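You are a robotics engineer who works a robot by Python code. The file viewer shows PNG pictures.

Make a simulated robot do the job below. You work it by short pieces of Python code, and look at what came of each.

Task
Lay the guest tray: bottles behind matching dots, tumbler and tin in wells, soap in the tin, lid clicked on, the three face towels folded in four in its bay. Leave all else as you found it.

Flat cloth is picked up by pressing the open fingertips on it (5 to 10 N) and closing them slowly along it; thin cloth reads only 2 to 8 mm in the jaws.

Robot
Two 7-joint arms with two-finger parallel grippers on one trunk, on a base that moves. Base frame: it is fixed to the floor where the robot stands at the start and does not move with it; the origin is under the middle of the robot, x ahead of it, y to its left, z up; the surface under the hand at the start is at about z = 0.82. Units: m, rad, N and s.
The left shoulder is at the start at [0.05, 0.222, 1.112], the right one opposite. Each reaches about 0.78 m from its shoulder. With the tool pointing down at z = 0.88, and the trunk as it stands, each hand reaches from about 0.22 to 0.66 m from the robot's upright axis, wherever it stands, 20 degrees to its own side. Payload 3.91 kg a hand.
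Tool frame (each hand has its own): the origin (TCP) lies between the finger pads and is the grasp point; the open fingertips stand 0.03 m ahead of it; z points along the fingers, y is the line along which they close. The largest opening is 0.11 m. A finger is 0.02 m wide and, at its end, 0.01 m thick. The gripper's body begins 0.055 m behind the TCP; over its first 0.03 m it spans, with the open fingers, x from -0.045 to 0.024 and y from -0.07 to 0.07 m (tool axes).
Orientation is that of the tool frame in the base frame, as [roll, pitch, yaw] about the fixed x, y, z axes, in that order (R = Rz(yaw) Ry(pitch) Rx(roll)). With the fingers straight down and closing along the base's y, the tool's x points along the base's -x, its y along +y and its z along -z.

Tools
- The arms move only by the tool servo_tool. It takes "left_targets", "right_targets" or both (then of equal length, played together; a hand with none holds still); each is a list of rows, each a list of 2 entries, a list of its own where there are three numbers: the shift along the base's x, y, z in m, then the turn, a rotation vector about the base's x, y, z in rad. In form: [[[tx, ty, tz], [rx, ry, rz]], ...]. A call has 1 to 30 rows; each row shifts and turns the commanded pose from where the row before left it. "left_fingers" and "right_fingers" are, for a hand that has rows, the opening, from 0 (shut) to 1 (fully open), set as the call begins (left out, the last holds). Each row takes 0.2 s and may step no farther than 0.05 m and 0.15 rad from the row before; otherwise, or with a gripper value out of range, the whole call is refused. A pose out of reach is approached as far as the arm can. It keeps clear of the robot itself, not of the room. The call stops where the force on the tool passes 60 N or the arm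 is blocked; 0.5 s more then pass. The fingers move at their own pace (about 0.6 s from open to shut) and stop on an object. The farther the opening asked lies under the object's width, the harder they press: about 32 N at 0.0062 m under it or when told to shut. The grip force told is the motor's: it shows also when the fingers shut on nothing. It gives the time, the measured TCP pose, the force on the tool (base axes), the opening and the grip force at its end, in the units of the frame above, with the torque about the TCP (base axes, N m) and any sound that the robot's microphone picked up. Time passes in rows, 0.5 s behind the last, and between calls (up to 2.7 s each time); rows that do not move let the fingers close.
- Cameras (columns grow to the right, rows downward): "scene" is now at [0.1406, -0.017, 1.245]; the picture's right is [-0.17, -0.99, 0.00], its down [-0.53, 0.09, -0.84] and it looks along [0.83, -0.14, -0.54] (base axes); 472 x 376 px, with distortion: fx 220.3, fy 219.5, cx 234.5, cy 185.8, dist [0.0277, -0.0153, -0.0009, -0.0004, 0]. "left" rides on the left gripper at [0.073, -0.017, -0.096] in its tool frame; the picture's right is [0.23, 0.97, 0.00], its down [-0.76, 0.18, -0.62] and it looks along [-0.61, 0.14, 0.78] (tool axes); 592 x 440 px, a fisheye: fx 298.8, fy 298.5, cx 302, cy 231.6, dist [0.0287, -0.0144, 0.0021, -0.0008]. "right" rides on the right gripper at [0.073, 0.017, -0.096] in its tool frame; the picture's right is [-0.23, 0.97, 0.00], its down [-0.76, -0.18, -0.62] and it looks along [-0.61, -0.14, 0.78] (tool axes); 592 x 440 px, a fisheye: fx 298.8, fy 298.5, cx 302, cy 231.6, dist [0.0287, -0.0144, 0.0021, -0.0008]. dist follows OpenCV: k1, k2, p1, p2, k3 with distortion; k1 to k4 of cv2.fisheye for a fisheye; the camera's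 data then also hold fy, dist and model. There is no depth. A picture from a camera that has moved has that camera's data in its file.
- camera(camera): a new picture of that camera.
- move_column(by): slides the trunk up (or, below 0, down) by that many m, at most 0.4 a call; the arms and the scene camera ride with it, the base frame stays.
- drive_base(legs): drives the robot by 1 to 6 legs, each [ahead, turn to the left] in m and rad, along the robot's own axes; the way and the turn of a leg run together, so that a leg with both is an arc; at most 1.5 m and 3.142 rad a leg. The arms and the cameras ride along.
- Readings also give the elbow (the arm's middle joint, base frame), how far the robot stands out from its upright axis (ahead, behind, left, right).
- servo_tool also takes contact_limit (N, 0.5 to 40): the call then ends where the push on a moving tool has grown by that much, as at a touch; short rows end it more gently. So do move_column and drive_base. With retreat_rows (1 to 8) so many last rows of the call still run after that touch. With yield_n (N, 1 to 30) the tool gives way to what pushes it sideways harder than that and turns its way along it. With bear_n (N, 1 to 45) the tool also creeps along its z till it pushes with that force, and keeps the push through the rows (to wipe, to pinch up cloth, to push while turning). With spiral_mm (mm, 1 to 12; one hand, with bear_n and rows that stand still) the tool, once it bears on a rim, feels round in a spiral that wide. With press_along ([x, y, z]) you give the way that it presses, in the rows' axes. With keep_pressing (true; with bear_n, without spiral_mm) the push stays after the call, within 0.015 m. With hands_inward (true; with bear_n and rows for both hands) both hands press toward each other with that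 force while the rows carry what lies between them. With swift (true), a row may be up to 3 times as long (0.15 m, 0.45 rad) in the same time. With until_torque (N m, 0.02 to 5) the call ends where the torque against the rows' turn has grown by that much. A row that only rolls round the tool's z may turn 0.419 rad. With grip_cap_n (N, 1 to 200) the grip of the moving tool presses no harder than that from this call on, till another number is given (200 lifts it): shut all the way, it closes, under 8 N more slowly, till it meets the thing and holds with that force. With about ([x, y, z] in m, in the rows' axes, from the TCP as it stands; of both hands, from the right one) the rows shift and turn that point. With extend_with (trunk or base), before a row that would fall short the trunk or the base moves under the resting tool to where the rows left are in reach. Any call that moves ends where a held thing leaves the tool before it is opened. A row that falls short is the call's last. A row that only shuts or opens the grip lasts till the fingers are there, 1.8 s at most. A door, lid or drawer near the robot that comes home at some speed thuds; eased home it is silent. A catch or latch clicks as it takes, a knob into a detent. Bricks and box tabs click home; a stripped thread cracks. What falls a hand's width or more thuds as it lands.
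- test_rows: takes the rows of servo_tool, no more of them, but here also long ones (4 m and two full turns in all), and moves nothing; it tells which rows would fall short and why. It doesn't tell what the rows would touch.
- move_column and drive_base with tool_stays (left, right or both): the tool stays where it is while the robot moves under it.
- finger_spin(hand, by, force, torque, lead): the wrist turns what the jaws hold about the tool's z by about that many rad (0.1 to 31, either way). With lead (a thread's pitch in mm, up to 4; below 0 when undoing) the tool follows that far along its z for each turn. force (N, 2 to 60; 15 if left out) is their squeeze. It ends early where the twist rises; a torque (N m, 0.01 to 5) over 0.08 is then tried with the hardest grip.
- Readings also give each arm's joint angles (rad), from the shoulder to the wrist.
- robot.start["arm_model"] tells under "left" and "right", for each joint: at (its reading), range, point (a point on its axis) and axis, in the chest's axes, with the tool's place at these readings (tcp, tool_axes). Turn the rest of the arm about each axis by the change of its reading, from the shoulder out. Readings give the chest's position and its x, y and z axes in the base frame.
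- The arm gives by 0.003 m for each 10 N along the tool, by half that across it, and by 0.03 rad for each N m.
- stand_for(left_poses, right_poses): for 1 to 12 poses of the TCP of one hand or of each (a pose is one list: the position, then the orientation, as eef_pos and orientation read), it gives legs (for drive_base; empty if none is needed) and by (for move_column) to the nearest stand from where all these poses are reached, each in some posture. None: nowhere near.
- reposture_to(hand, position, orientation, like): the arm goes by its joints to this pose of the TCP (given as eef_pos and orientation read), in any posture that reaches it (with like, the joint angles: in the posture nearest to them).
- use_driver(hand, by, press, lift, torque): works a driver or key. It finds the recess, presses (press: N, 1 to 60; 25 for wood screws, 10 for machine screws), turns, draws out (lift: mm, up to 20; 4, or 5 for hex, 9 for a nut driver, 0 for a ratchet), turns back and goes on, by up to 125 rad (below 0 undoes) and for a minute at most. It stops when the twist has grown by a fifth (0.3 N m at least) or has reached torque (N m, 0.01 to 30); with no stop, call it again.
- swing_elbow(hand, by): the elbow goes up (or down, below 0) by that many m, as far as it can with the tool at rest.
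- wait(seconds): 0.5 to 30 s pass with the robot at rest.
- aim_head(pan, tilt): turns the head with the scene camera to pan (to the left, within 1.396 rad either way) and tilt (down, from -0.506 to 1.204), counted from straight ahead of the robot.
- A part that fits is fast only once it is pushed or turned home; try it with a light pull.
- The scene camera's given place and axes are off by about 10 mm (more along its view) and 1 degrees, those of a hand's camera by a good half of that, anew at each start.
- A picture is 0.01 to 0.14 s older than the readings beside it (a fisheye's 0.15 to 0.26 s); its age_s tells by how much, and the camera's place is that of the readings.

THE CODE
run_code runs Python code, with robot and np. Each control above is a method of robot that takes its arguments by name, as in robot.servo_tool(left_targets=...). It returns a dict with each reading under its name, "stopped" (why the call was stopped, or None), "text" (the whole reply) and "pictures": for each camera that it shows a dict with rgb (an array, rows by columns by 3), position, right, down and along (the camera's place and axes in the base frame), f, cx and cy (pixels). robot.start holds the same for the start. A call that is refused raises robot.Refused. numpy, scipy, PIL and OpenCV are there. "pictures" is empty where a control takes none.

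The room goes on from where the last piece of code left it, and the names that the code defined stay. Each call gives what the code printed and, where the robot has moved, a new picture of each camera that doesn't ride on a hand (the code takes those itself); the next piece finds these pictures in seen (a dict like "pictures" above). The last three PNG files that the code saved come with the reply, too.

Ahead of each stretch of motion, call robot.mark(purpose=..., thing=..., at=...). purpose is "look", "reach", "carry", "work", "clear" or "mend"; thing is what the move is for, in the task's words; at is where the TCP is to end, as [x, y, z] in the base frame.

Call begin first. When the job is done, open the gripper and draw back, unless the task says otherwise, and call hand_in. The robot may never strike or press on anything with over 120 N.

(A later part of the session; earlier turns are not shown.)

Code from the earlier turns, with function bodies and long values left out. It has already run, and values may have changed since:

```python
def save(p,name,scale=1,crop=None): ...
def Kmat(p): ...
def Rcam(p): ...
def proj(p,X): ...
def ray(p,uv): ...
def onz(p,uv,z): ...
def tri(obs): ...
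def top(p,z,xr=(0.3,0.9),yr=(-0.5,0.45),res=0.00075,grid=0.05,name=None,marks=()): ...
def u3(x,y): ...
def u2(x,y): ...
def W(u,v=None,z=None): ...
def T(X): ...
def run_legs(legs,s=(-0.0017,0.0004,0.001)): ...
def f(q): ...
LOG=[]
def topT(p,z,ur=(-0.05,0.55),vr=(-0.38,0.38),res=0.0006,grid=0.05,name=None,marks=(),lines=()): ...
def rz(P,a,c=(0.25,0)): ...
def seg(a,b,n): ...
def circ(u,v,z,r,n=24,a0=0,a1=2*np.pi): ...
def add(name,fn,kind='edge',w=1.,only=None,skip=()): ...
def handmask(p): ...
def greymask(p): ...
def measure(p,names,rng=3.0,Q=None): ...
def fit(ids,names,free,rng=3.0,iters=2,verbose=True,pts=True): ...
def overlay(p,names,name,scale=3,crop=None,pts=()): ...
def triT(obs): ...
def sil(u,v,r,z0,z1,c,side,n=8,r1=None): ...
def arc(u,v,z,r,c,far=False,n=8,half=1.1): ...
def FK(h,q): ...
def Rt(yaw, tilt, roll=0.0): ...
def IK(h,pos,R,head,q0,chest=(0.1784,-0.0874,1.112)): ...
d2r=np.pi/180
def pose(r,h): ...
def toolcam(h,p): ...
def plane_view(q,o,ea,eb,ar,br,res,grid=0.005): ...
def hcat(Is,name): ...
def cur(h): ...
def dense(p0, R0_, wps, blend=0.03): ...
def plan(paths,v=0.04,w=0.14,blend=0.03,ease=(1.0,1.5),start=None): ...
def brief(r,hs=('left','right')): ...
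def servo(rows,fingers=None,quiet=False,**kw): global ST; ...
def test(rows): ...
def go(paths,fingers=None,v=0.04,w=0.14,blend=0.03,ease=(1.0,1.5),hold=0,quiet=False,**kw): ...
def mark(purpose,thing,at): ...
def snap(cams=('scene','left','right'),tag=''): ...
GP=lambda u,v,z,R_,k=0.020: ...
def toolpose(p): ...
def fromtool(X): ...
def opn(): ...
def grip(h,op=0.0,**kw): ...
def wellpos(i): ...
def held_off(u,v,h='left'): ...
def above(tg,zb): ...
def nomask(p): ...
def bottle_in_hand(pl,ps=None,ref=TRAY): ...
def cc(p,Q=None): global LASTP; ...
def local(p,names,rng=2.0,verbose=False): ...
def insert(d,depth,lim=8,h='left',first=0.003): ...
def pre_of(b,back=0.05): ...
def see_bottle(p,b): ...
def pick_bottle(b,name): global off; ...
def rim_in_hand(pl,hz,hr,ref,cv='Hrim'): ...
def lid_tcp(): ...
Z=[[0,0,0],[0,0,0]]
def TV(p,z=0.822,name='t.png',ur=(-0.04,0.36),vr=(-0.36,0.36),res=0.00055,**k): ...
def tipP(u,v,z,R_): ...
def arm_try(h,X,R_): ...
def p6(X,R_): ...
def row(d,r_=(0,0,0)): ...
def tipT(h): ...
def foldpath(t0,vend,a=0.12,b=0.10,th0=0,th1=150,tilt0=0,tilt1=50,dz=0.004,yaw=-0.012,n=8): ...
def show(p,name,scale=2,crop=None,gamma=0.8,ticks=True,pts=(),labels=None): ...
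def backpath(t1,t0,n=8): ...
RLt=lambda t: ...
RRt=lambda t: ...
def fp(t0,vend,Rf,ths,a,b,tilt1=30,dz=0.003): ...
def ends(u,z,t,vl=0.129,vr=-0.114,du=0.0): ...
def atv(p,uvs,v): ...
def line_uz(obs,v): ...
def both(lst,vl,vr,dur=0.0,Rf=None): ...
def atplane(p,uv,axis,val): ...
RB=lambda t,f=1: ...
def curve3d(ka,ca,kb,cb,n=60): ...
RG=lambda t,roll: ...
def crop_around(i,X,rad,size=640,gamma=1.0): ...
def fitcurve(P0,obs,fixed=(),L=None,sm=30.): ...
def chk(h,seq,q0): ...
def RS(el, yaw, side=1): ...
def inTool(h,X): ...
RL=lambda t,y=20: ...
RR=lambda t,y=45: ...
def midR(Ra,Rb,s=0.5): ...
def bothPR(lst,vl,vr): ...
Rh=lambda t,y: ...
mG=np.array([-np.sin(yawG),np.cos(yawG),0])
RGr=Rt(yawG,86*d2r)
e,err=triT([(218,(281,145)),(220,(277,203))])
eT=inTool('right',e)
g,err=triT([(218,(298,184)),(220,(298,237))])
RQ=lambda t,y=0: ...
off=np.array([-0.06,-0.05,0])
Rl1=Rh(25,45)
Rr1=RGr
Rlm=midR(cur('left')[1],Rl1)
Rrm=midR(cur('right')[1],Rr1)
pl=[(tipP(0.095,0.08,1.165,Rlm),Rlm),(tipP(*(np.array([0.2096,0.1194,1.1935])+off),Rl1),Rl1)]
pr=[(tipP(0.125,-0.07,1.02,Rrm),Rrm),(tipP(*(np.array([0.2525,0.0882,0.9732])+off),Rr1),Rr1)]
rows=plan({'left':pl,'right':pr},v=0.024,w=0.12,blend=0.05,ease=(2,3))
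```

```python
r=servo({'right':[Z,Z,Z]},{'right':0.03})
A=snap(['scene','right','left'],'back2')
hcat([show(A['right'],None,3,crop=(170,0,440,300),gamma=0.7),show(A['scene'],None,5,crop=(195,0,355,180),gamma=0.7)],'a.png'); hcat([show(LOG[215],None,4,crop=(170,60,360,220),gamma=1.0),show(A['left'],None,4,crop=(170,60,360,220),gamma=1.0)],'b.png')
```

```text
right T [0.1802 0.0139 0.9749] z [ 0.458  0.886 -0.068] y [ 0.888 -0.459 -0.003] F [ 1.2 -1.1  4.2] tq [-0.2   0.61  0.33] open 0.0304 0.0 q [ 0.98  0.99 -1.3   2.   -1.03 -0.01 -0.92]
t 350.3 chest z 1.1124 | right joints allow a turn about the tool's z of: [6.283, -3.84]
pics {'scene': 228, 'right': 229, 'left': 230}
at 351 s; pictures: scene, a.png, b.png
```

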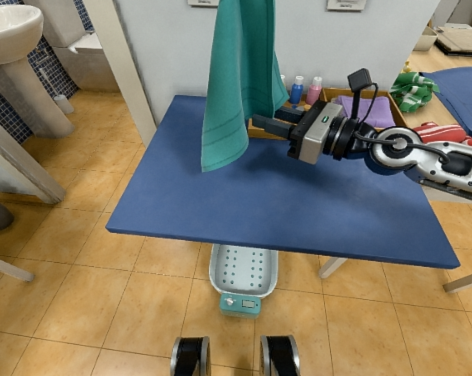

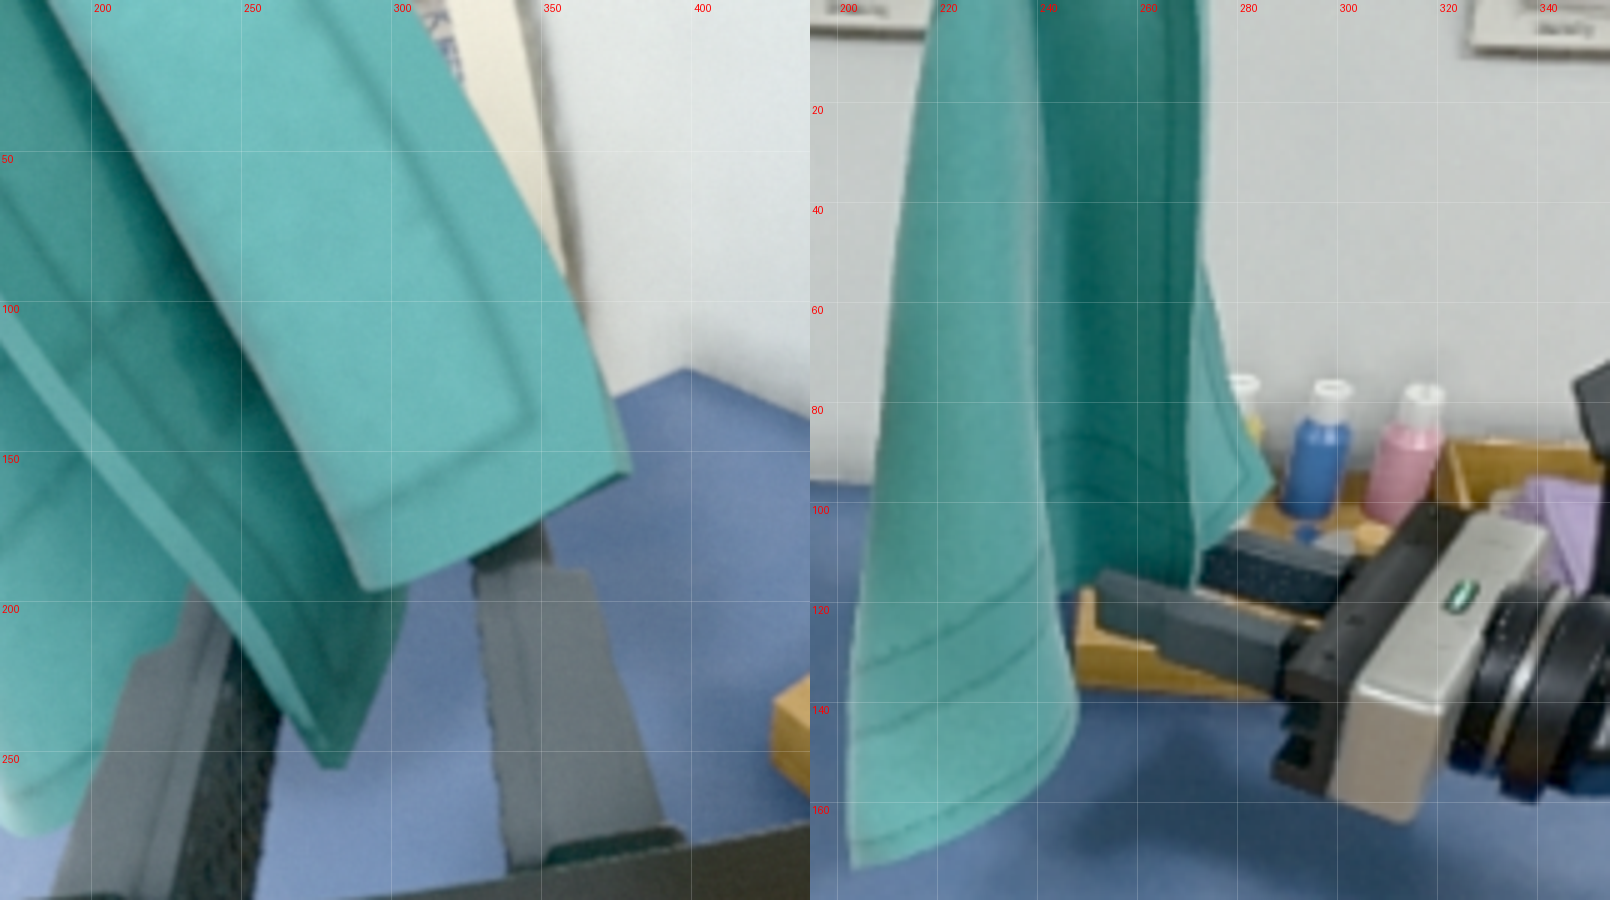

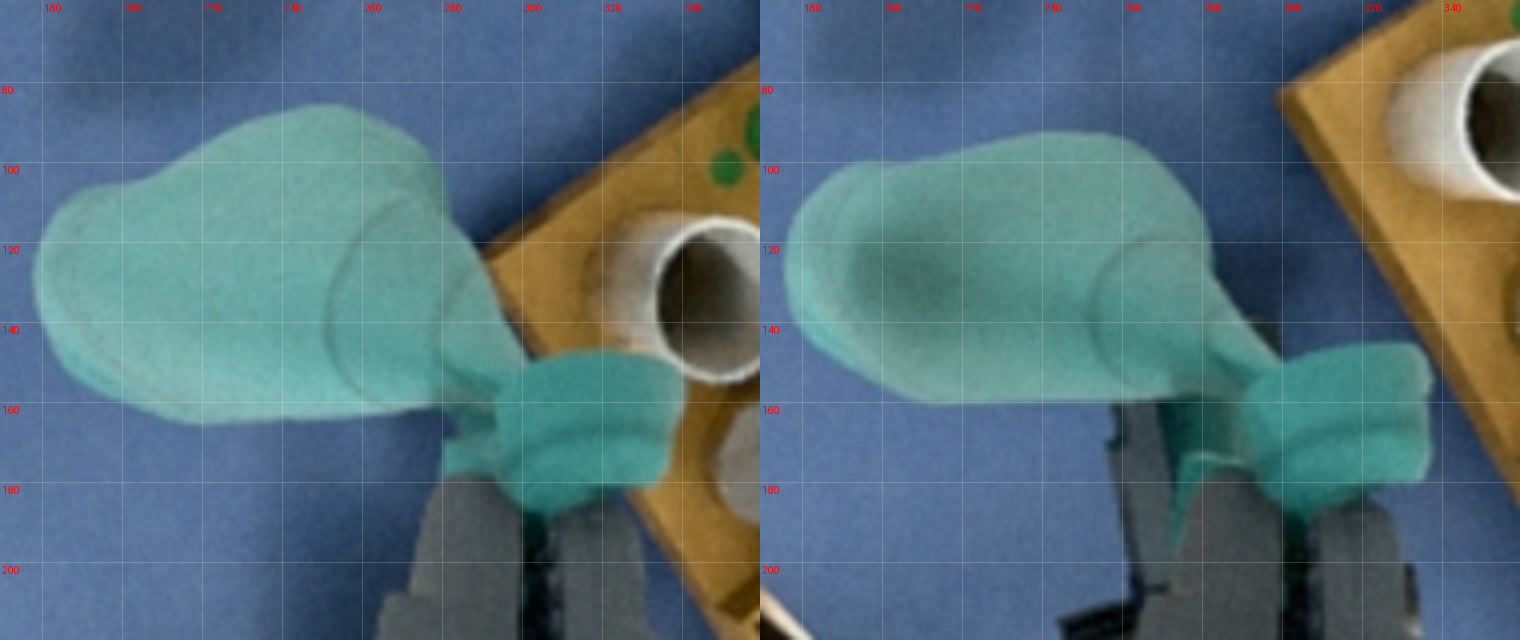

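```python
A=snap(['scene','right'],'back3')
k1,k2=A['scene']['id'],A['right']['id']
hcat([show(A['right'],None,6,crop=(230,130,390,270),gamma=0.6),show(A['scene'],None,16,crop=(240,85,295,135),gamma=0.6)],'a.png')
e,err=triT([(228,(286.7,96)),(229,(379,156))]); print('E',e,err,inTool('right',e))
for x in curve3d(229,[(360,167),(340,178),(320,188),(300,195),(292,195)],228,[(286.5,96),(280,103),(272,110),(266,115)]): print('EH',x.round(4),inTool('right',x[:3]))
for x in curve3d(229,[(277,255),(262,228),(245,202),(215,162)],228,[(270,122),(271,116),(271,105),(269.5,92),(270,75)]): print('FG',x.round(4),inTool('right',x[:3]))
```

```text
pics {'scene': 231, 'right': 232}
E [ 0.21   -0.0081  1.0024] [[0.0, 0.4], [0.4, -2.1]] [ 0.0271  0.0365 -0.0342]
EH [ 0.2064 -0.0011  0.9959  0.    ] [ 0.021   0.0301 -0.0292]
EH [0.2015 0.0059 0.9902 0.    ] [ 0.0155  0.0226 -0.0249]
EH [0.1962 0.0139 0.9844 0.    ] [ 0.01    0.0142 -0.0198]
EH [0.1899 0.0215 0.9802 0.    ] [ 0.0061  0.0051 -0.0157]
EH [0.1868 0.0222 0.9816 0.    ] [ 0.0074  0.002  -0.0166]
FG [0.1724 0.0147 0.9686 3.8   ] [-0.0065 -0.0073 -0.0289]
FG [0.1693 0.018  0.9767 0.    ] [ 0.0017 -0.0116 -0.028 ]
FG [0.1673 0.0183 0.9913 0.    ] [ 0.0162 -0.0135 -0.0296]
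FG [0.1636 0.0207 1.0102 0.1   ] [ 0.0351 -0.018  -0.0305]
at 352 s; pictures: a.png
```

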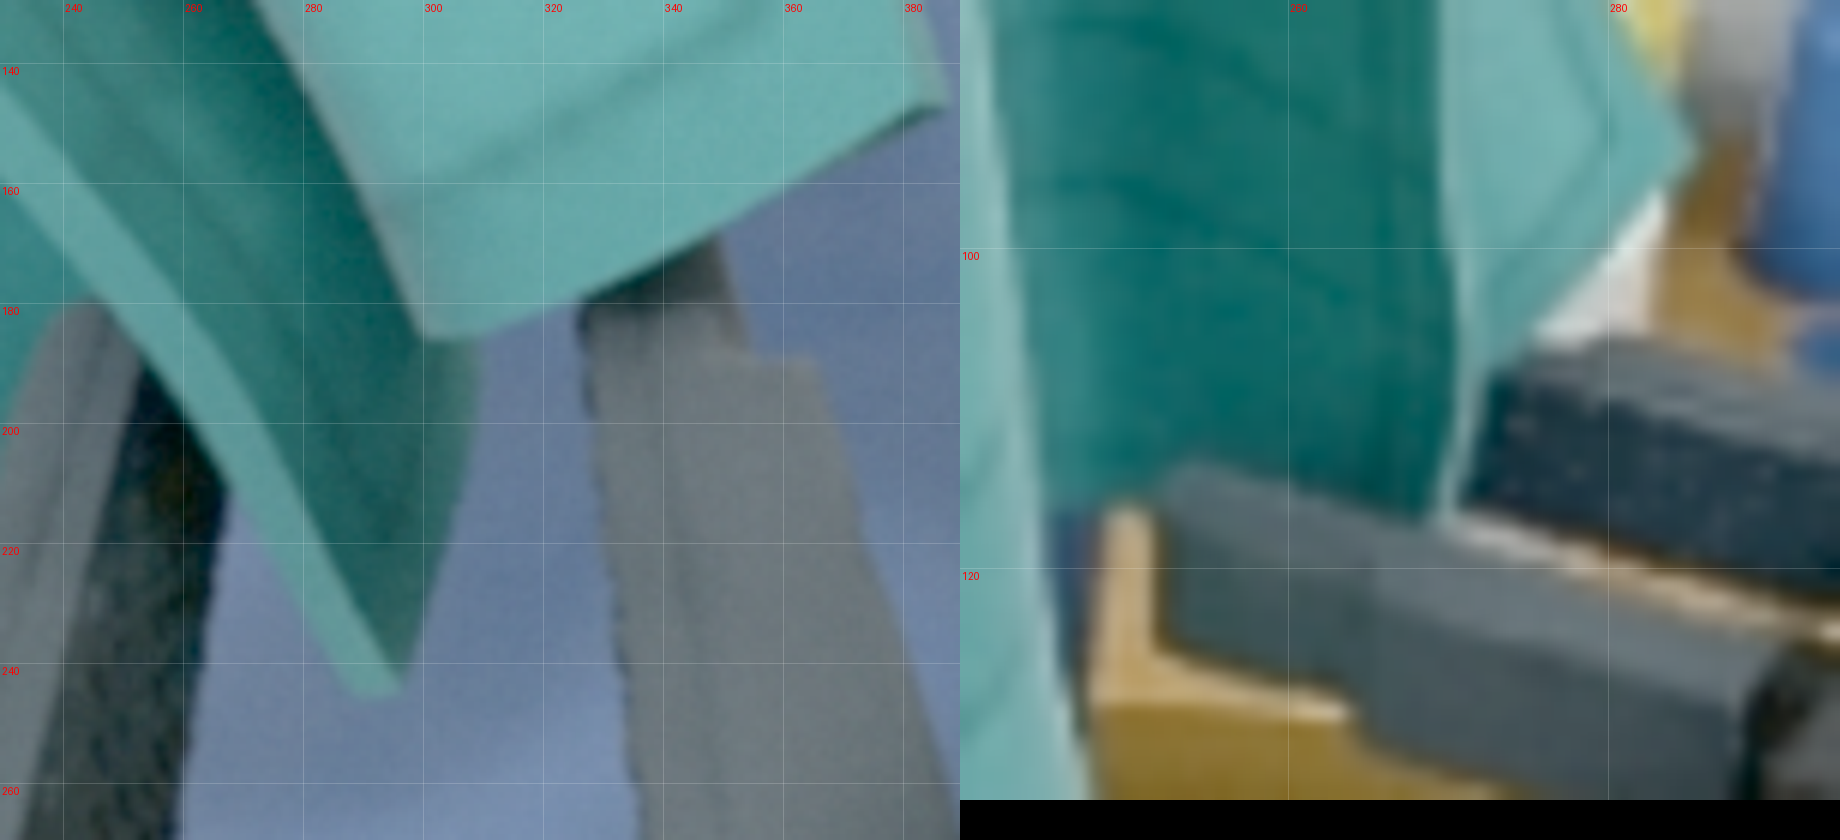

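```python
p_,R_=cur('right'); P=p_-0.012*R_[:,2]-0.006*R_[:,0]
mark('mend','teal face towel',P)
r=go({'right':[(P,R_)]},v=0.007,ease=(1,1))
A=snap(['scene','right'],'back4')
hcat([show(A['right'],None,6,crop=(230,110,390,250),gamma=0.6),show(A['scene'],None,16,crop=(240,85,295,135),gamma=0.6)],'a.png')
```

```text
right T [0.1742 0.0034 0.9692] z [ 0.456  0.887 -0.07 ] y [ 0.889 -0.458 -0.003] F [ 2.1 -1.3  3.3] tq [0.04 0.5  0.49] open 0.0304 0.0 q [ 0.87  1.01 -1.19  2.02 -1.05  0.03 -0.94]
t 353.3 chest z 1.1124 | right joints allow a turn about the tool's z of: [6.283, -2.443]
pics {'scene': 233, 'right': 234}
at 353 s; pictures: scene, a.png
```

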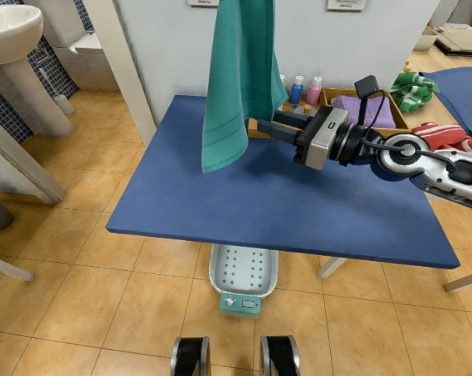

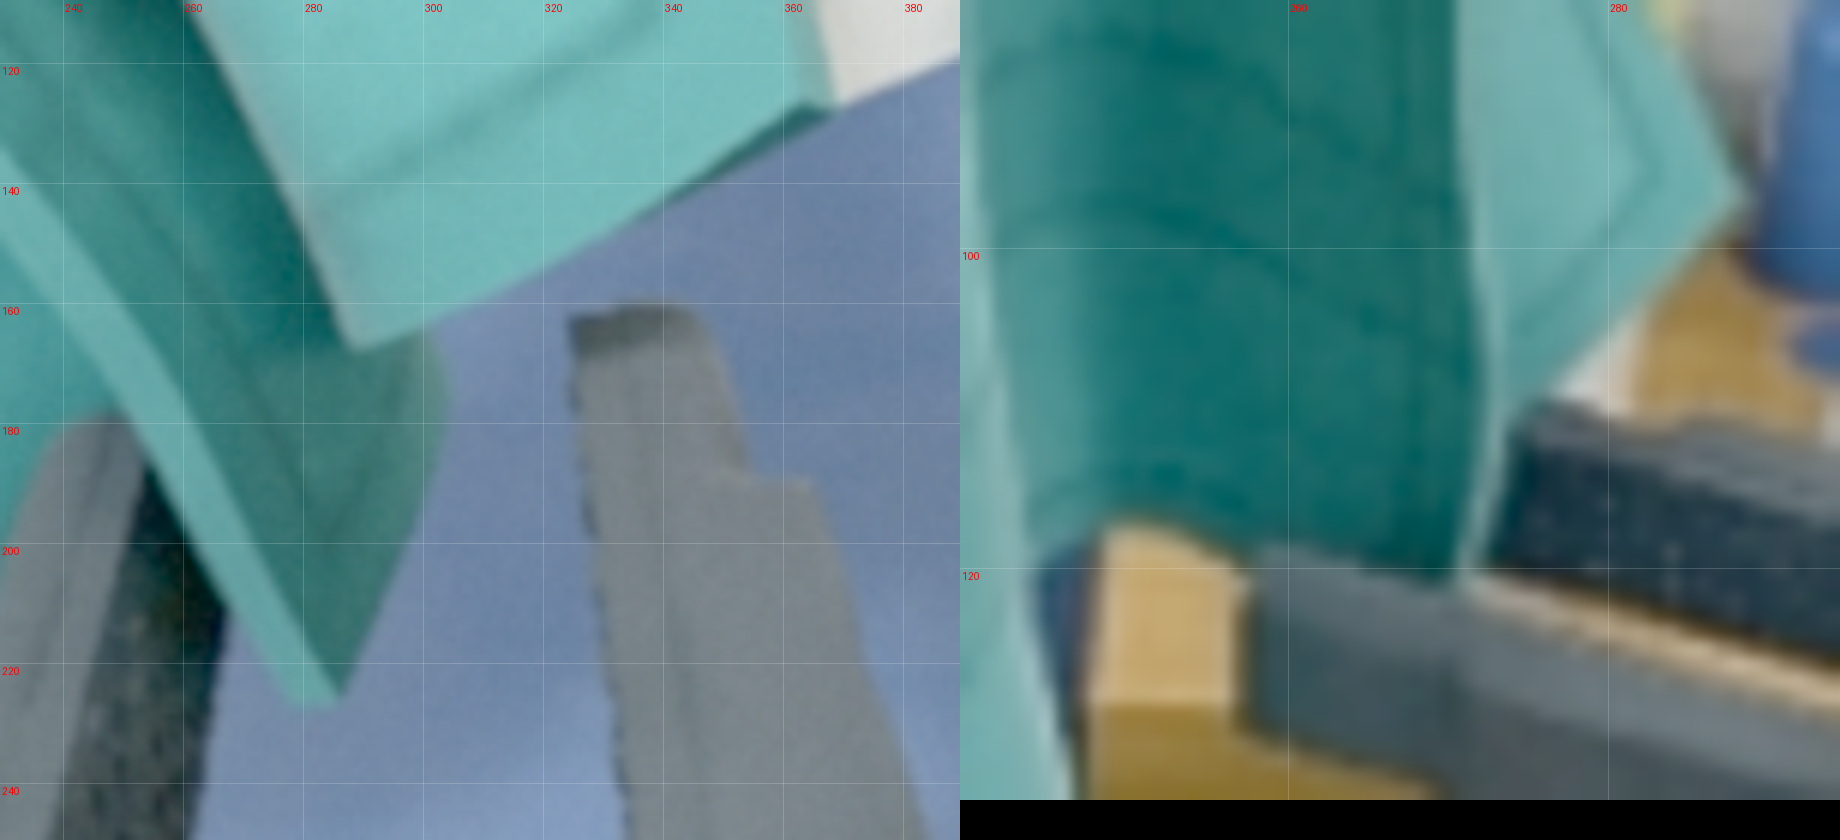

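```python
k1,k2=A['scene']['id'],A['right']['id']
out=curve3d(k2,[(279,224),(270,205),(258,180),(243,158)],k1,[(270,126),(271,120),(272.5,110),(272,100),(270.5,90)])
for x in out: print('FG',x.round(4),inTool('right',x[:3]))
for x in curve3d(k2,[(368,127),(330,150),(300,164),(289,168)],k1,[(288.5,97),(282,103),(275,109.5),(270,114)]): print('EH',x.round(4),inTool('right',x[:3]))
r=servo({'right':[row(0.002*mG),Z]},{'right':0.0},grip_cap_n=33)
A=snap(['scene','right'],'gripG2')
hcat([show(A['right'],None,6,crop=(230,110,390,250),gamma=0.6),show(A['scene'],None,16,crop=(240,85,295,135),gamma=0.6)],'a.png')
```

```text
FG [0.1728 0.016  0.9633 1.    ] [-0.0052 -0.007  -0.0156]
FG [0.1715 0.0167 0.9728 0.    ] [ 0.0043 -0.0085 -0.0162]
FG [0.1706 0.0167 0.9864 0.    ] [ 0.0179 -0.0094 -0.0176]
FG [0.1684 0.0169 0.9982 0.2   ] [ 0.0295 -0.0114 -0.0193]
EH [ 0.2066 -0.0104  1.0028  0.    ] [ 0.0338  0.035  -0.0263]
EH [0.1973 0.0024 0.9931 0.    ] [ 0.0246  0.021  -0.0185]
EH [0.188  0.0123 0.9873 0.    ] [ 0.0191  0.0082 -0.0136]
EH [0.1843 0.0162 0.9855 0.    ] [ 0.0173  0.0031 -0.0117]
right T [0.1729 0.0037 0.9697] z [ 0.452  0.889 -0.068] y [ 0.891 -0.453 -0.002] F [ 2.4 -0.6  4.2] tq [-0.11  0.57  0.39] open 0.0029 32.1 q [ 0.85  1.01 -1.18  2.03 -1.06  0.04 -0.94]
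t 354.0 chest z 1.1124 | right joints allow a turn about the tool's z of: [6.283, -2.443]
pics {'scene': 235, 'right': 236}
at 354 s; pictures: scene, a.png
```

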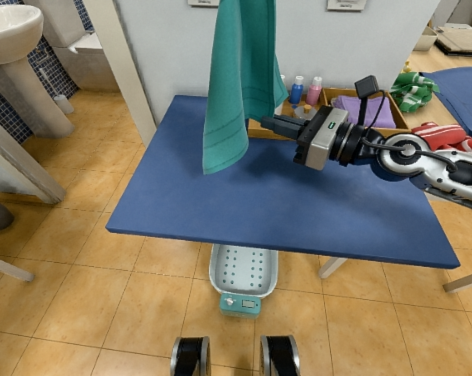

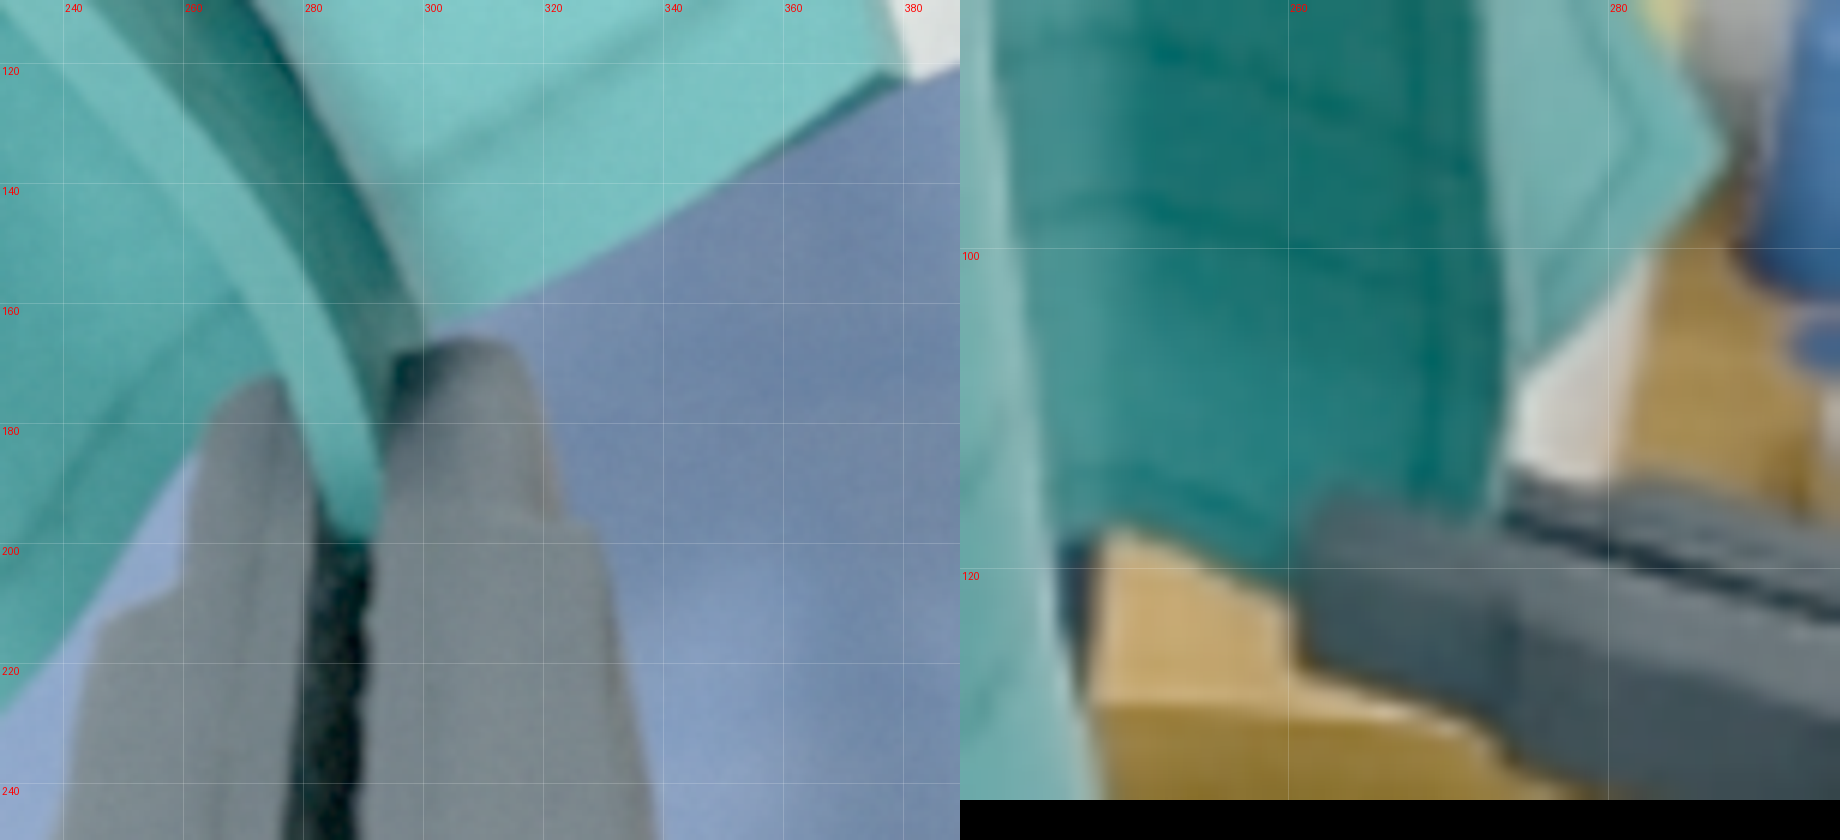

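```python
Rl1=Rh(14,45); Rr1=RQ(14,10)
Rlm=midR(cur('left')[1],Rl1); Rrm=midR(cur('right')[1],Rr1)
pl=[(tipP(0.095,0.08,1.165,Rlm),Rlm),(tipP(0.035,0.09,1.112,Rl1),Rl1)]
pr=[(tipP(0.125,-0.075,1.02,Rrm),Rrm),(tipP(0.035,-0.134,1.112,Rr1),Rr1)]
rows=plan({'left':pl,'right':pr},v=0.022,w=0.11,blend=0.05,ease=(3,3))
if 'every row' in test(rows)['text']:
    mark('carry','teal face towel',pr[-1][0])
    r=servo(rows); print(tipT('left'),tipT('right'))
    A=snap(['scene','left','right'],'hangT2'); show(A['left'],'a.png',1.5); show(A['right'],'b.png',1.5); show(A['scene'],'c.png',2.5)
```

```text
test 18 rows: every row is in reach
left T [0.029  0.0896 1.1372] z [ 0.239 -0.002 -0.971] y [ 0.691 -0.702  0.171] F [-0.  -2.2 -0.5] tq [ 0.22 -0.23 -0.03] open 0.0031 31.8 q [ 2.14  0.36 -1.43  1.88 -1.19  1.68  2.25]
right T [ 0.028  -0.1345  1.1375] z [ 0.244  0.039 -0.969] y [0.955 0.165 0.247] F [ 1.3 -1.1 -0.2] tq [ 0.46  0.31 -0.1 ] open 0.0029 31.8 q [ 2.64  0.99 -1.92  2.2  -1.01  1.6  -0.48]
t 359.6 chest z 1.1136 | left joints allow a turn about the tool's z of: [5.236, -1.047] | right joints allow a turn about the tool's z of: [3.491, -2.618]
[0.0353 0.0895 1.1115] [ 0.0345 -0.1334  1.1118]
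pics {'scene': 237, 'left': 238, 'right': 239}
at 360 s; pictures: scene, a.png, b.png, c.png
```

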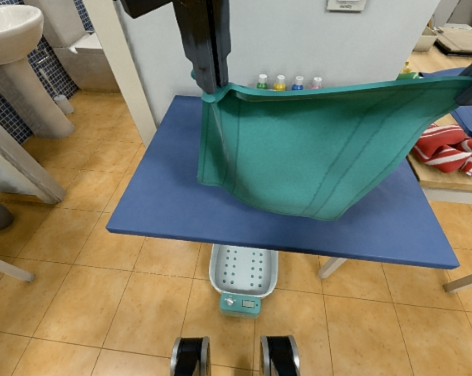

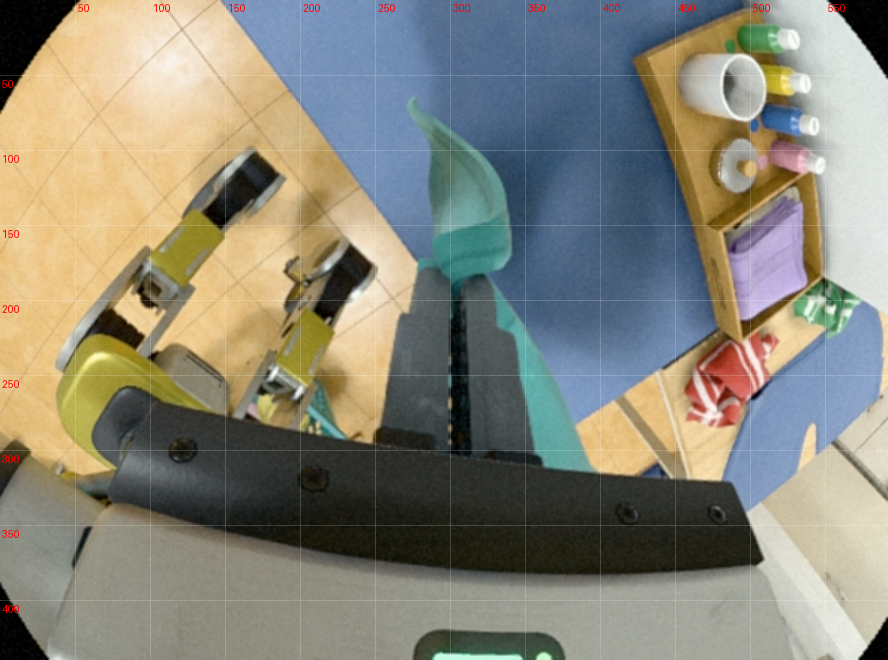

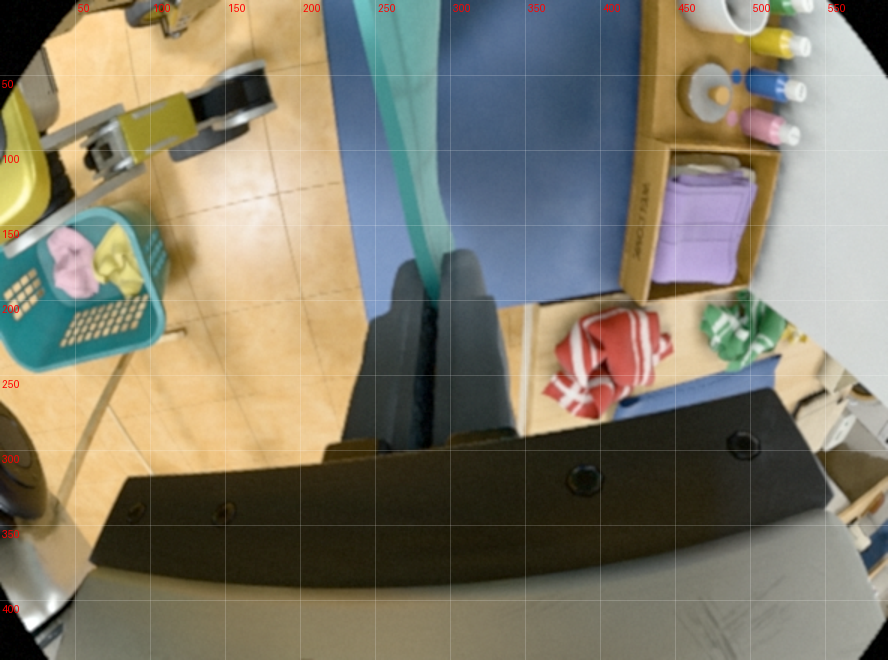

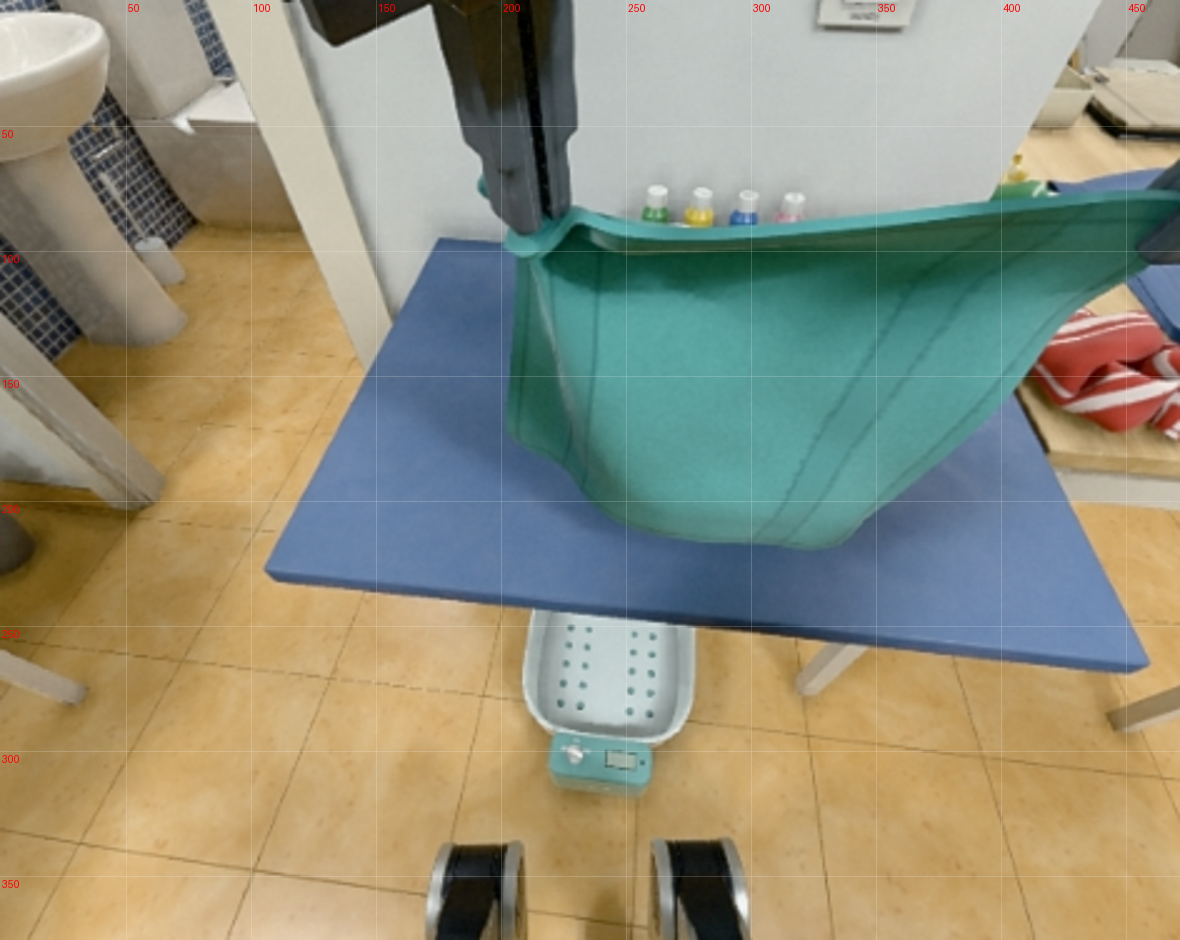

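```python
A=snap(['scene','left','right'],'hangT3'); hcat([show(A['left'],None,3,crop=(230,30,430,320),gamma=0.7),show(A['right'],None,3,crop=(200,0,400,290),gamma=0.7)],'a.png'); show(A['scene'],'b.png',4.5,crop=(175,50,472,240),gamma=0.7)
```

```text
pics {'scene': 240, 'left': 241, 'right': 242}
at 362 s; pictures: a.png, b.png
```

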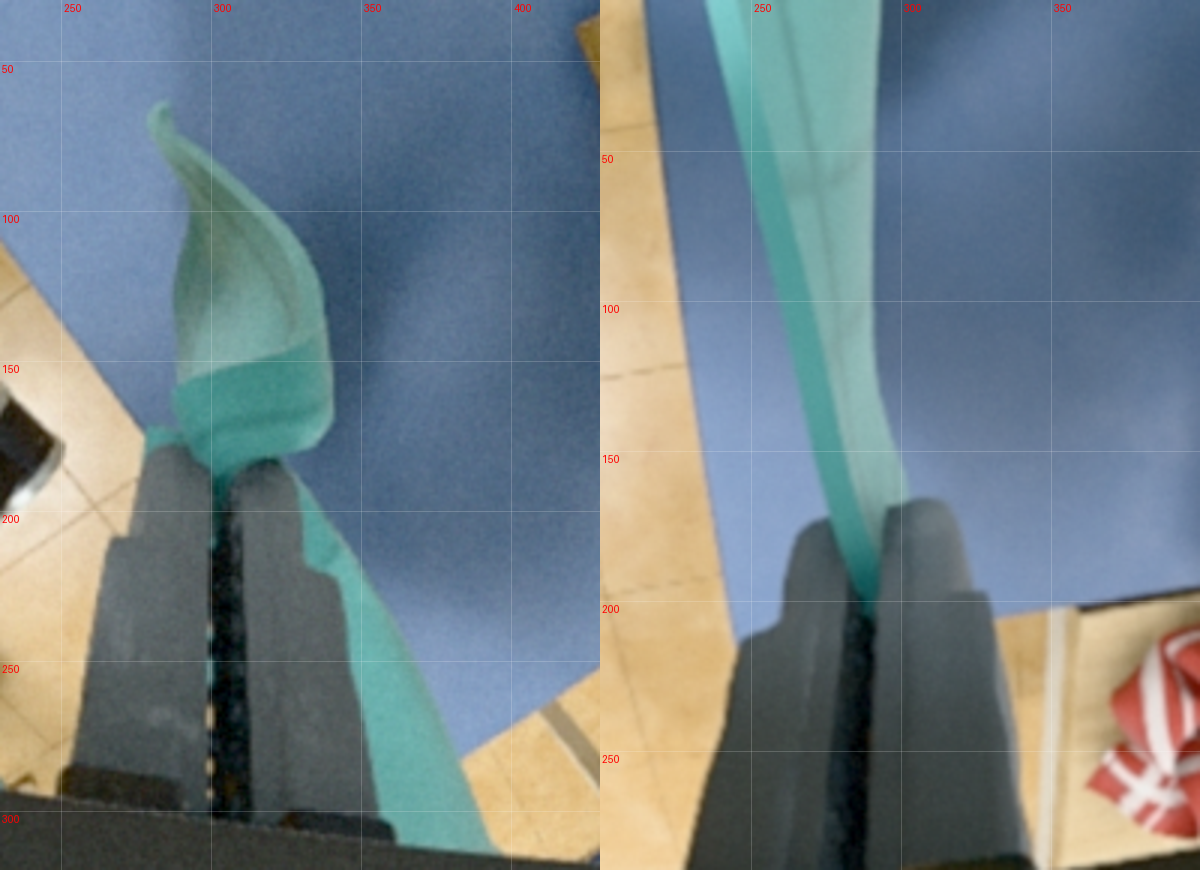

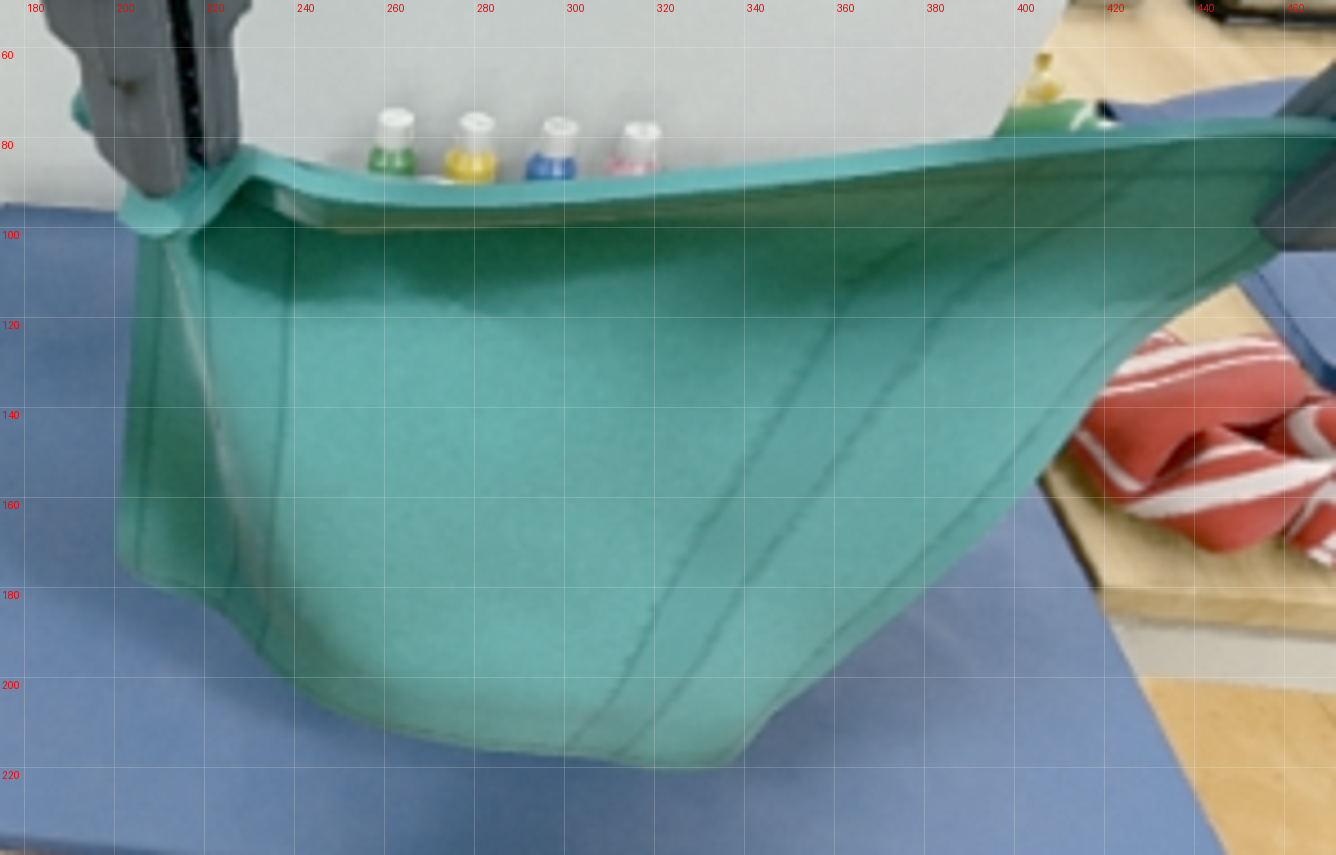

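```python
print('E',triT([(240,(202,175.5)),(241,(283,64))]))
for u in (0.02,0.04,0.06,0.08):
    print(u,atplane(LOG[240],np.array([[337,219],[320,220.5],[280,216],[250,207],[232,194],[408,148]]),0,u).round(3).tolist())
print(atplane(LOG[242],np.array([[292,5],[291,100],[300,150]]),2,0.86).round(3))
print(atplane(LOG[241],np.array([[392,310],[360,240]]),2,0.87).round(3))
```

```text
E (array([0.0925, 0.1344, 0.9061]), [[-0.1, 0.0], [0.1, 0.0]])
0.02 [[0.02, -0.094, 0.912], [0.02, -0.071, 0.903], [0.02, -0.007, 0.906], [0.02, 0.042, 0.925], [0.02, 0.07, 0.956], [0.02, -0.112, 1.061]]
0.04 [[0.04, -0.109, 0.88], [0.04, -0.084, 0.87], [0.04, -0.013, 0.873], [0.04, 0.041, 0.894], [0.04, 0.072, 0.928], [0.04, -0.129, 1.044]]
0.06 [[0.06, -0.125, 0.847], [0.06, -0.096, 0.836], [0.06, -0.019, 0.84], [0.06, 0.041, 0.863], [0.06, 0.075, 0.9], [0.06, -0.145, 1.028]]
0.08 [[0.08, -0.14, 0.815], [0.08, -0.109, 0.803], [0.08, -0.025, 0.807], [0.08, 0.04, 0.832], [0.08, 0.077, 0.873], [0.08, -0.162, 1.011]]
[[ 0.095 -0.022  0.86 ]
 [ 0.085 -0.142  0.86 ]
 [ 0.092 -0.212  0.86 ]]
[[ 0.036 -0.369  0.87 ]
 [ 0.056 -0.158  0.87 ]]
at 362 s; pictures: none, as the robot has not moved
```

```python
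L=[(0.055,0.09,1.075,14,70),(0.098,0.09,1.037,14,80),(0.228,0.09,0.924,10,70)]
Rr_=[(0.055,-0.134,1.09,15,8),(0.098,-0.134,1.055,16,5),(0.228,-0.134,0.942,22,0)]
paths={'left':[(tipP(u,v,z,Rh(t,y)),Rh(t,y)) for u,v,z,t,y in L],'right':[(tipP(u,v,z,RQ(t,y)),RQ(t,y)) for u,v,z,t,y in Rr_]}
rows=plan(paths,v=0.018,w=0.1,blend=0.02,ease=(1.5,2))
if 'every row' in test(rows)['text']:
    mark('work','teal face towel',paths['right'][-1][0])
    r=servo(rows); print(tipT('left'),tipT('right'))
    A=snap(['scene','left','right'],'farT'); show(A['left'],'a.png',1.5); show(A['right'],'b.png',1.5); show(A['scene'],'c.png',4,crop=(170,70,430,260))
```

```text
test 19 rows: every row is in reach
left T [0.2236 0.0899 0.95  ] z [ 0.173 -0.001 -0.985] y [ 0.925 -0.344  0.163] F [-1. -0.  0.] tq [-0.22 -0.33  0.09] open 0.0031 32.2 q [ 1.74  0.13 -1.76  1.22 -1.5   1.38  2.19]
right T [ 0.2185 -0.1341  0.9668] z [ 0.373  0.006 -0.928] y [0.928 0.01  0.373] F [ 0.8 -2.  -0.7] tq [0.5  0.35 0.12] open 0.0029 32.6 q [ 2.1   0.81 -2.15  1.86 -1.63  1.12 -0.44]
t 366.6 chest z 1.1121 | left joints allow a turn about the tool's z of: [5.061, -0.873] | right joints allow a turn about the tool's z of: [3.316, -2.443]
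[0.2282 0.0899 0.9239] [ 0.2284 -0.1339  0.9422]
pics {'scene': 243, 'left': 244, 'right': 245}
at 367 s; pictures: scene, a.png, b.png, c.png
```

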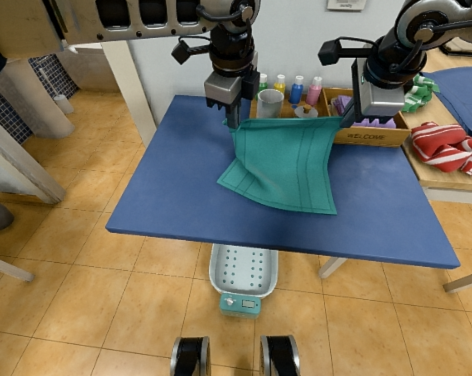

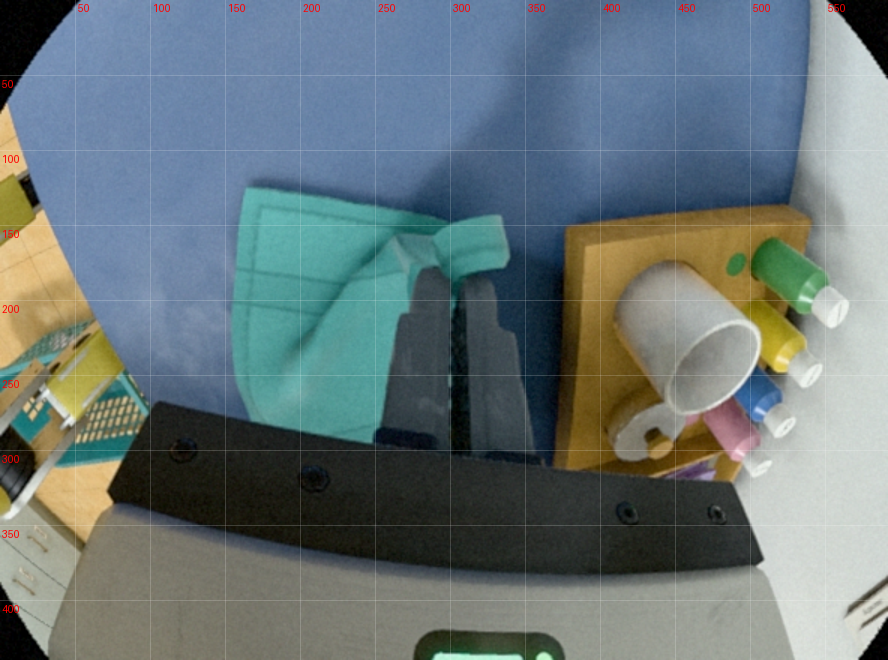

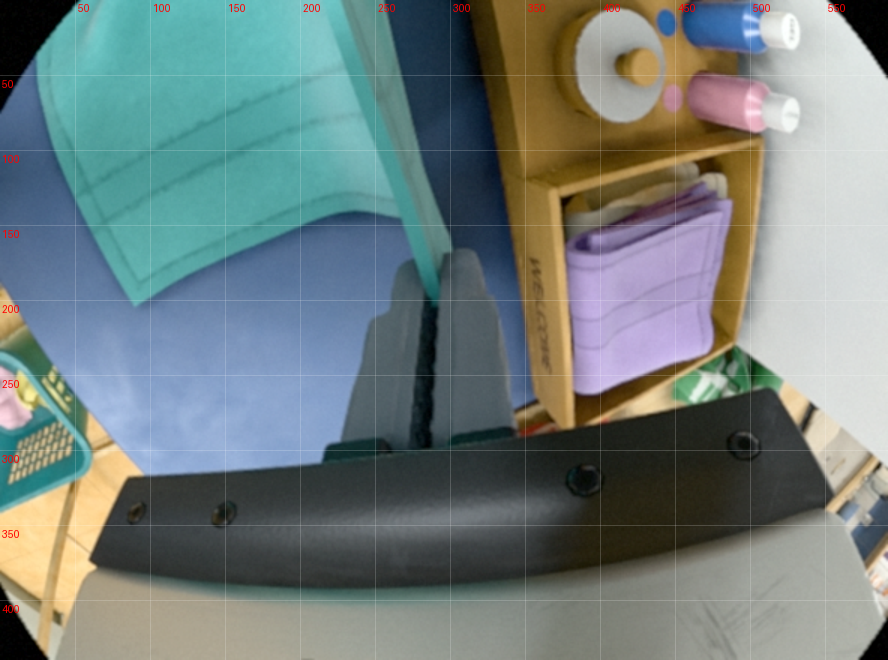

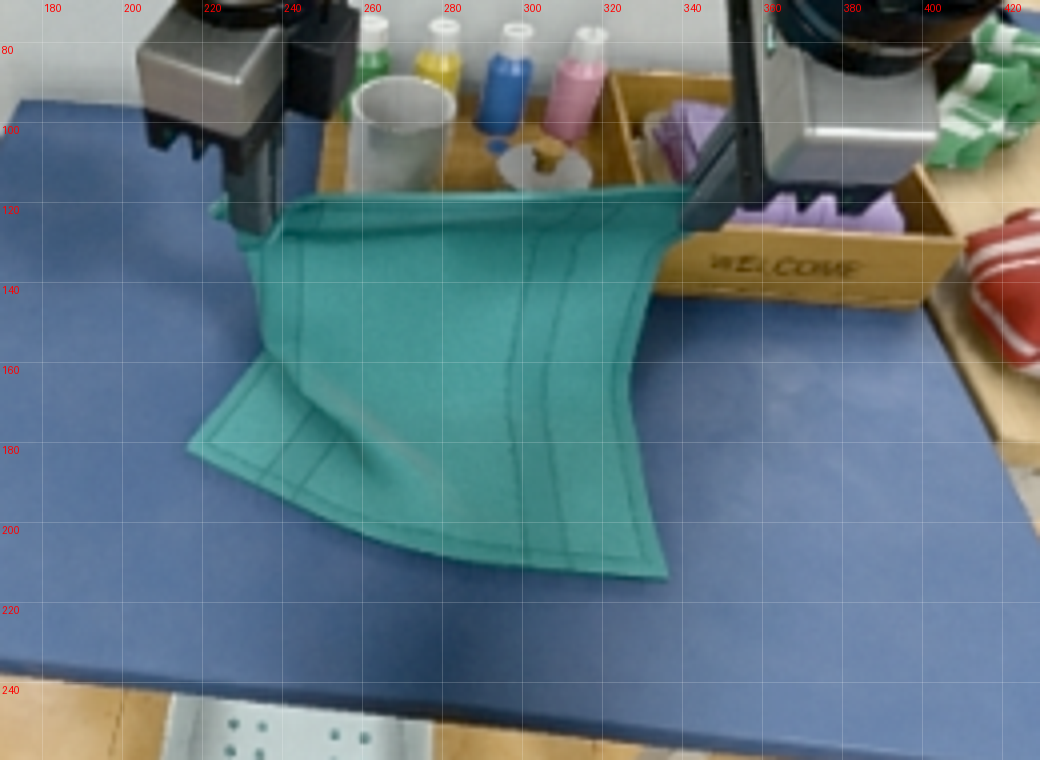

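```python
paths={'left':[(tipP(0.278,0.092,0.932,Rh(16,65)),Rh(16,65))],'right':[(tipP(0.27,-0.132,0.942,RQ(24,0)),RQ(24,0))]}
rows=plan(paths,v=0.012,w=0.1,ease=(1.5,1.5))
if 'every row' in test(rows)['text']:
    mark('work','teal face towel',paths['right'][-1][0])
    r=servo(rows); print(tipT('left'),tipT('right'))
    A=snap(['scene','left','right'],'farT2'); show(A['left'],'a.png',1.5); show(A['right'],'b.png',1.5); show(A['scene'],'c.png',5,crop=(190,80,390,230))
```

```text
test 6 rows: every row is in reach
left T [0.2703 0.0918 0.9573] z [ 0.276 -0.    -0.961] y [ 0.871 -0.423  0.25 ] F [-1.2 -1.2 -0.8] tq [0.01 0.01 0.26] open 0.0031 31.9 q [ 1.73  0.07 -1.76  1.04 -1.56  1.32  2.  ]
right T [ 0.2593 -0.1317  0.966 ] z [ 0.402 -0.001 -0.916] y [0.916 0.003 0.402] F [ 0.2 -1.1 -0.7] tq [0.38 0.29 0.23] open 0.0029 32.1 q [ 2.04  0.74 -2.13  1.69 -1.63  1.09 -0.5 ]
t 368.4 chest z 1.1121 | left joints allow a turn about the tool's z of: [4.887, -0.873] | right joints allow a turn about the tool's z of: [3.491, -2.443]
[0.2776 0.0918 0.9318] [ 0.27   -0.1318  0.9417]
pics {'scene': 246, 'left': 247, 'right': 248}
at 369 s; pictures: scene, a.png, b.png, c.png
```

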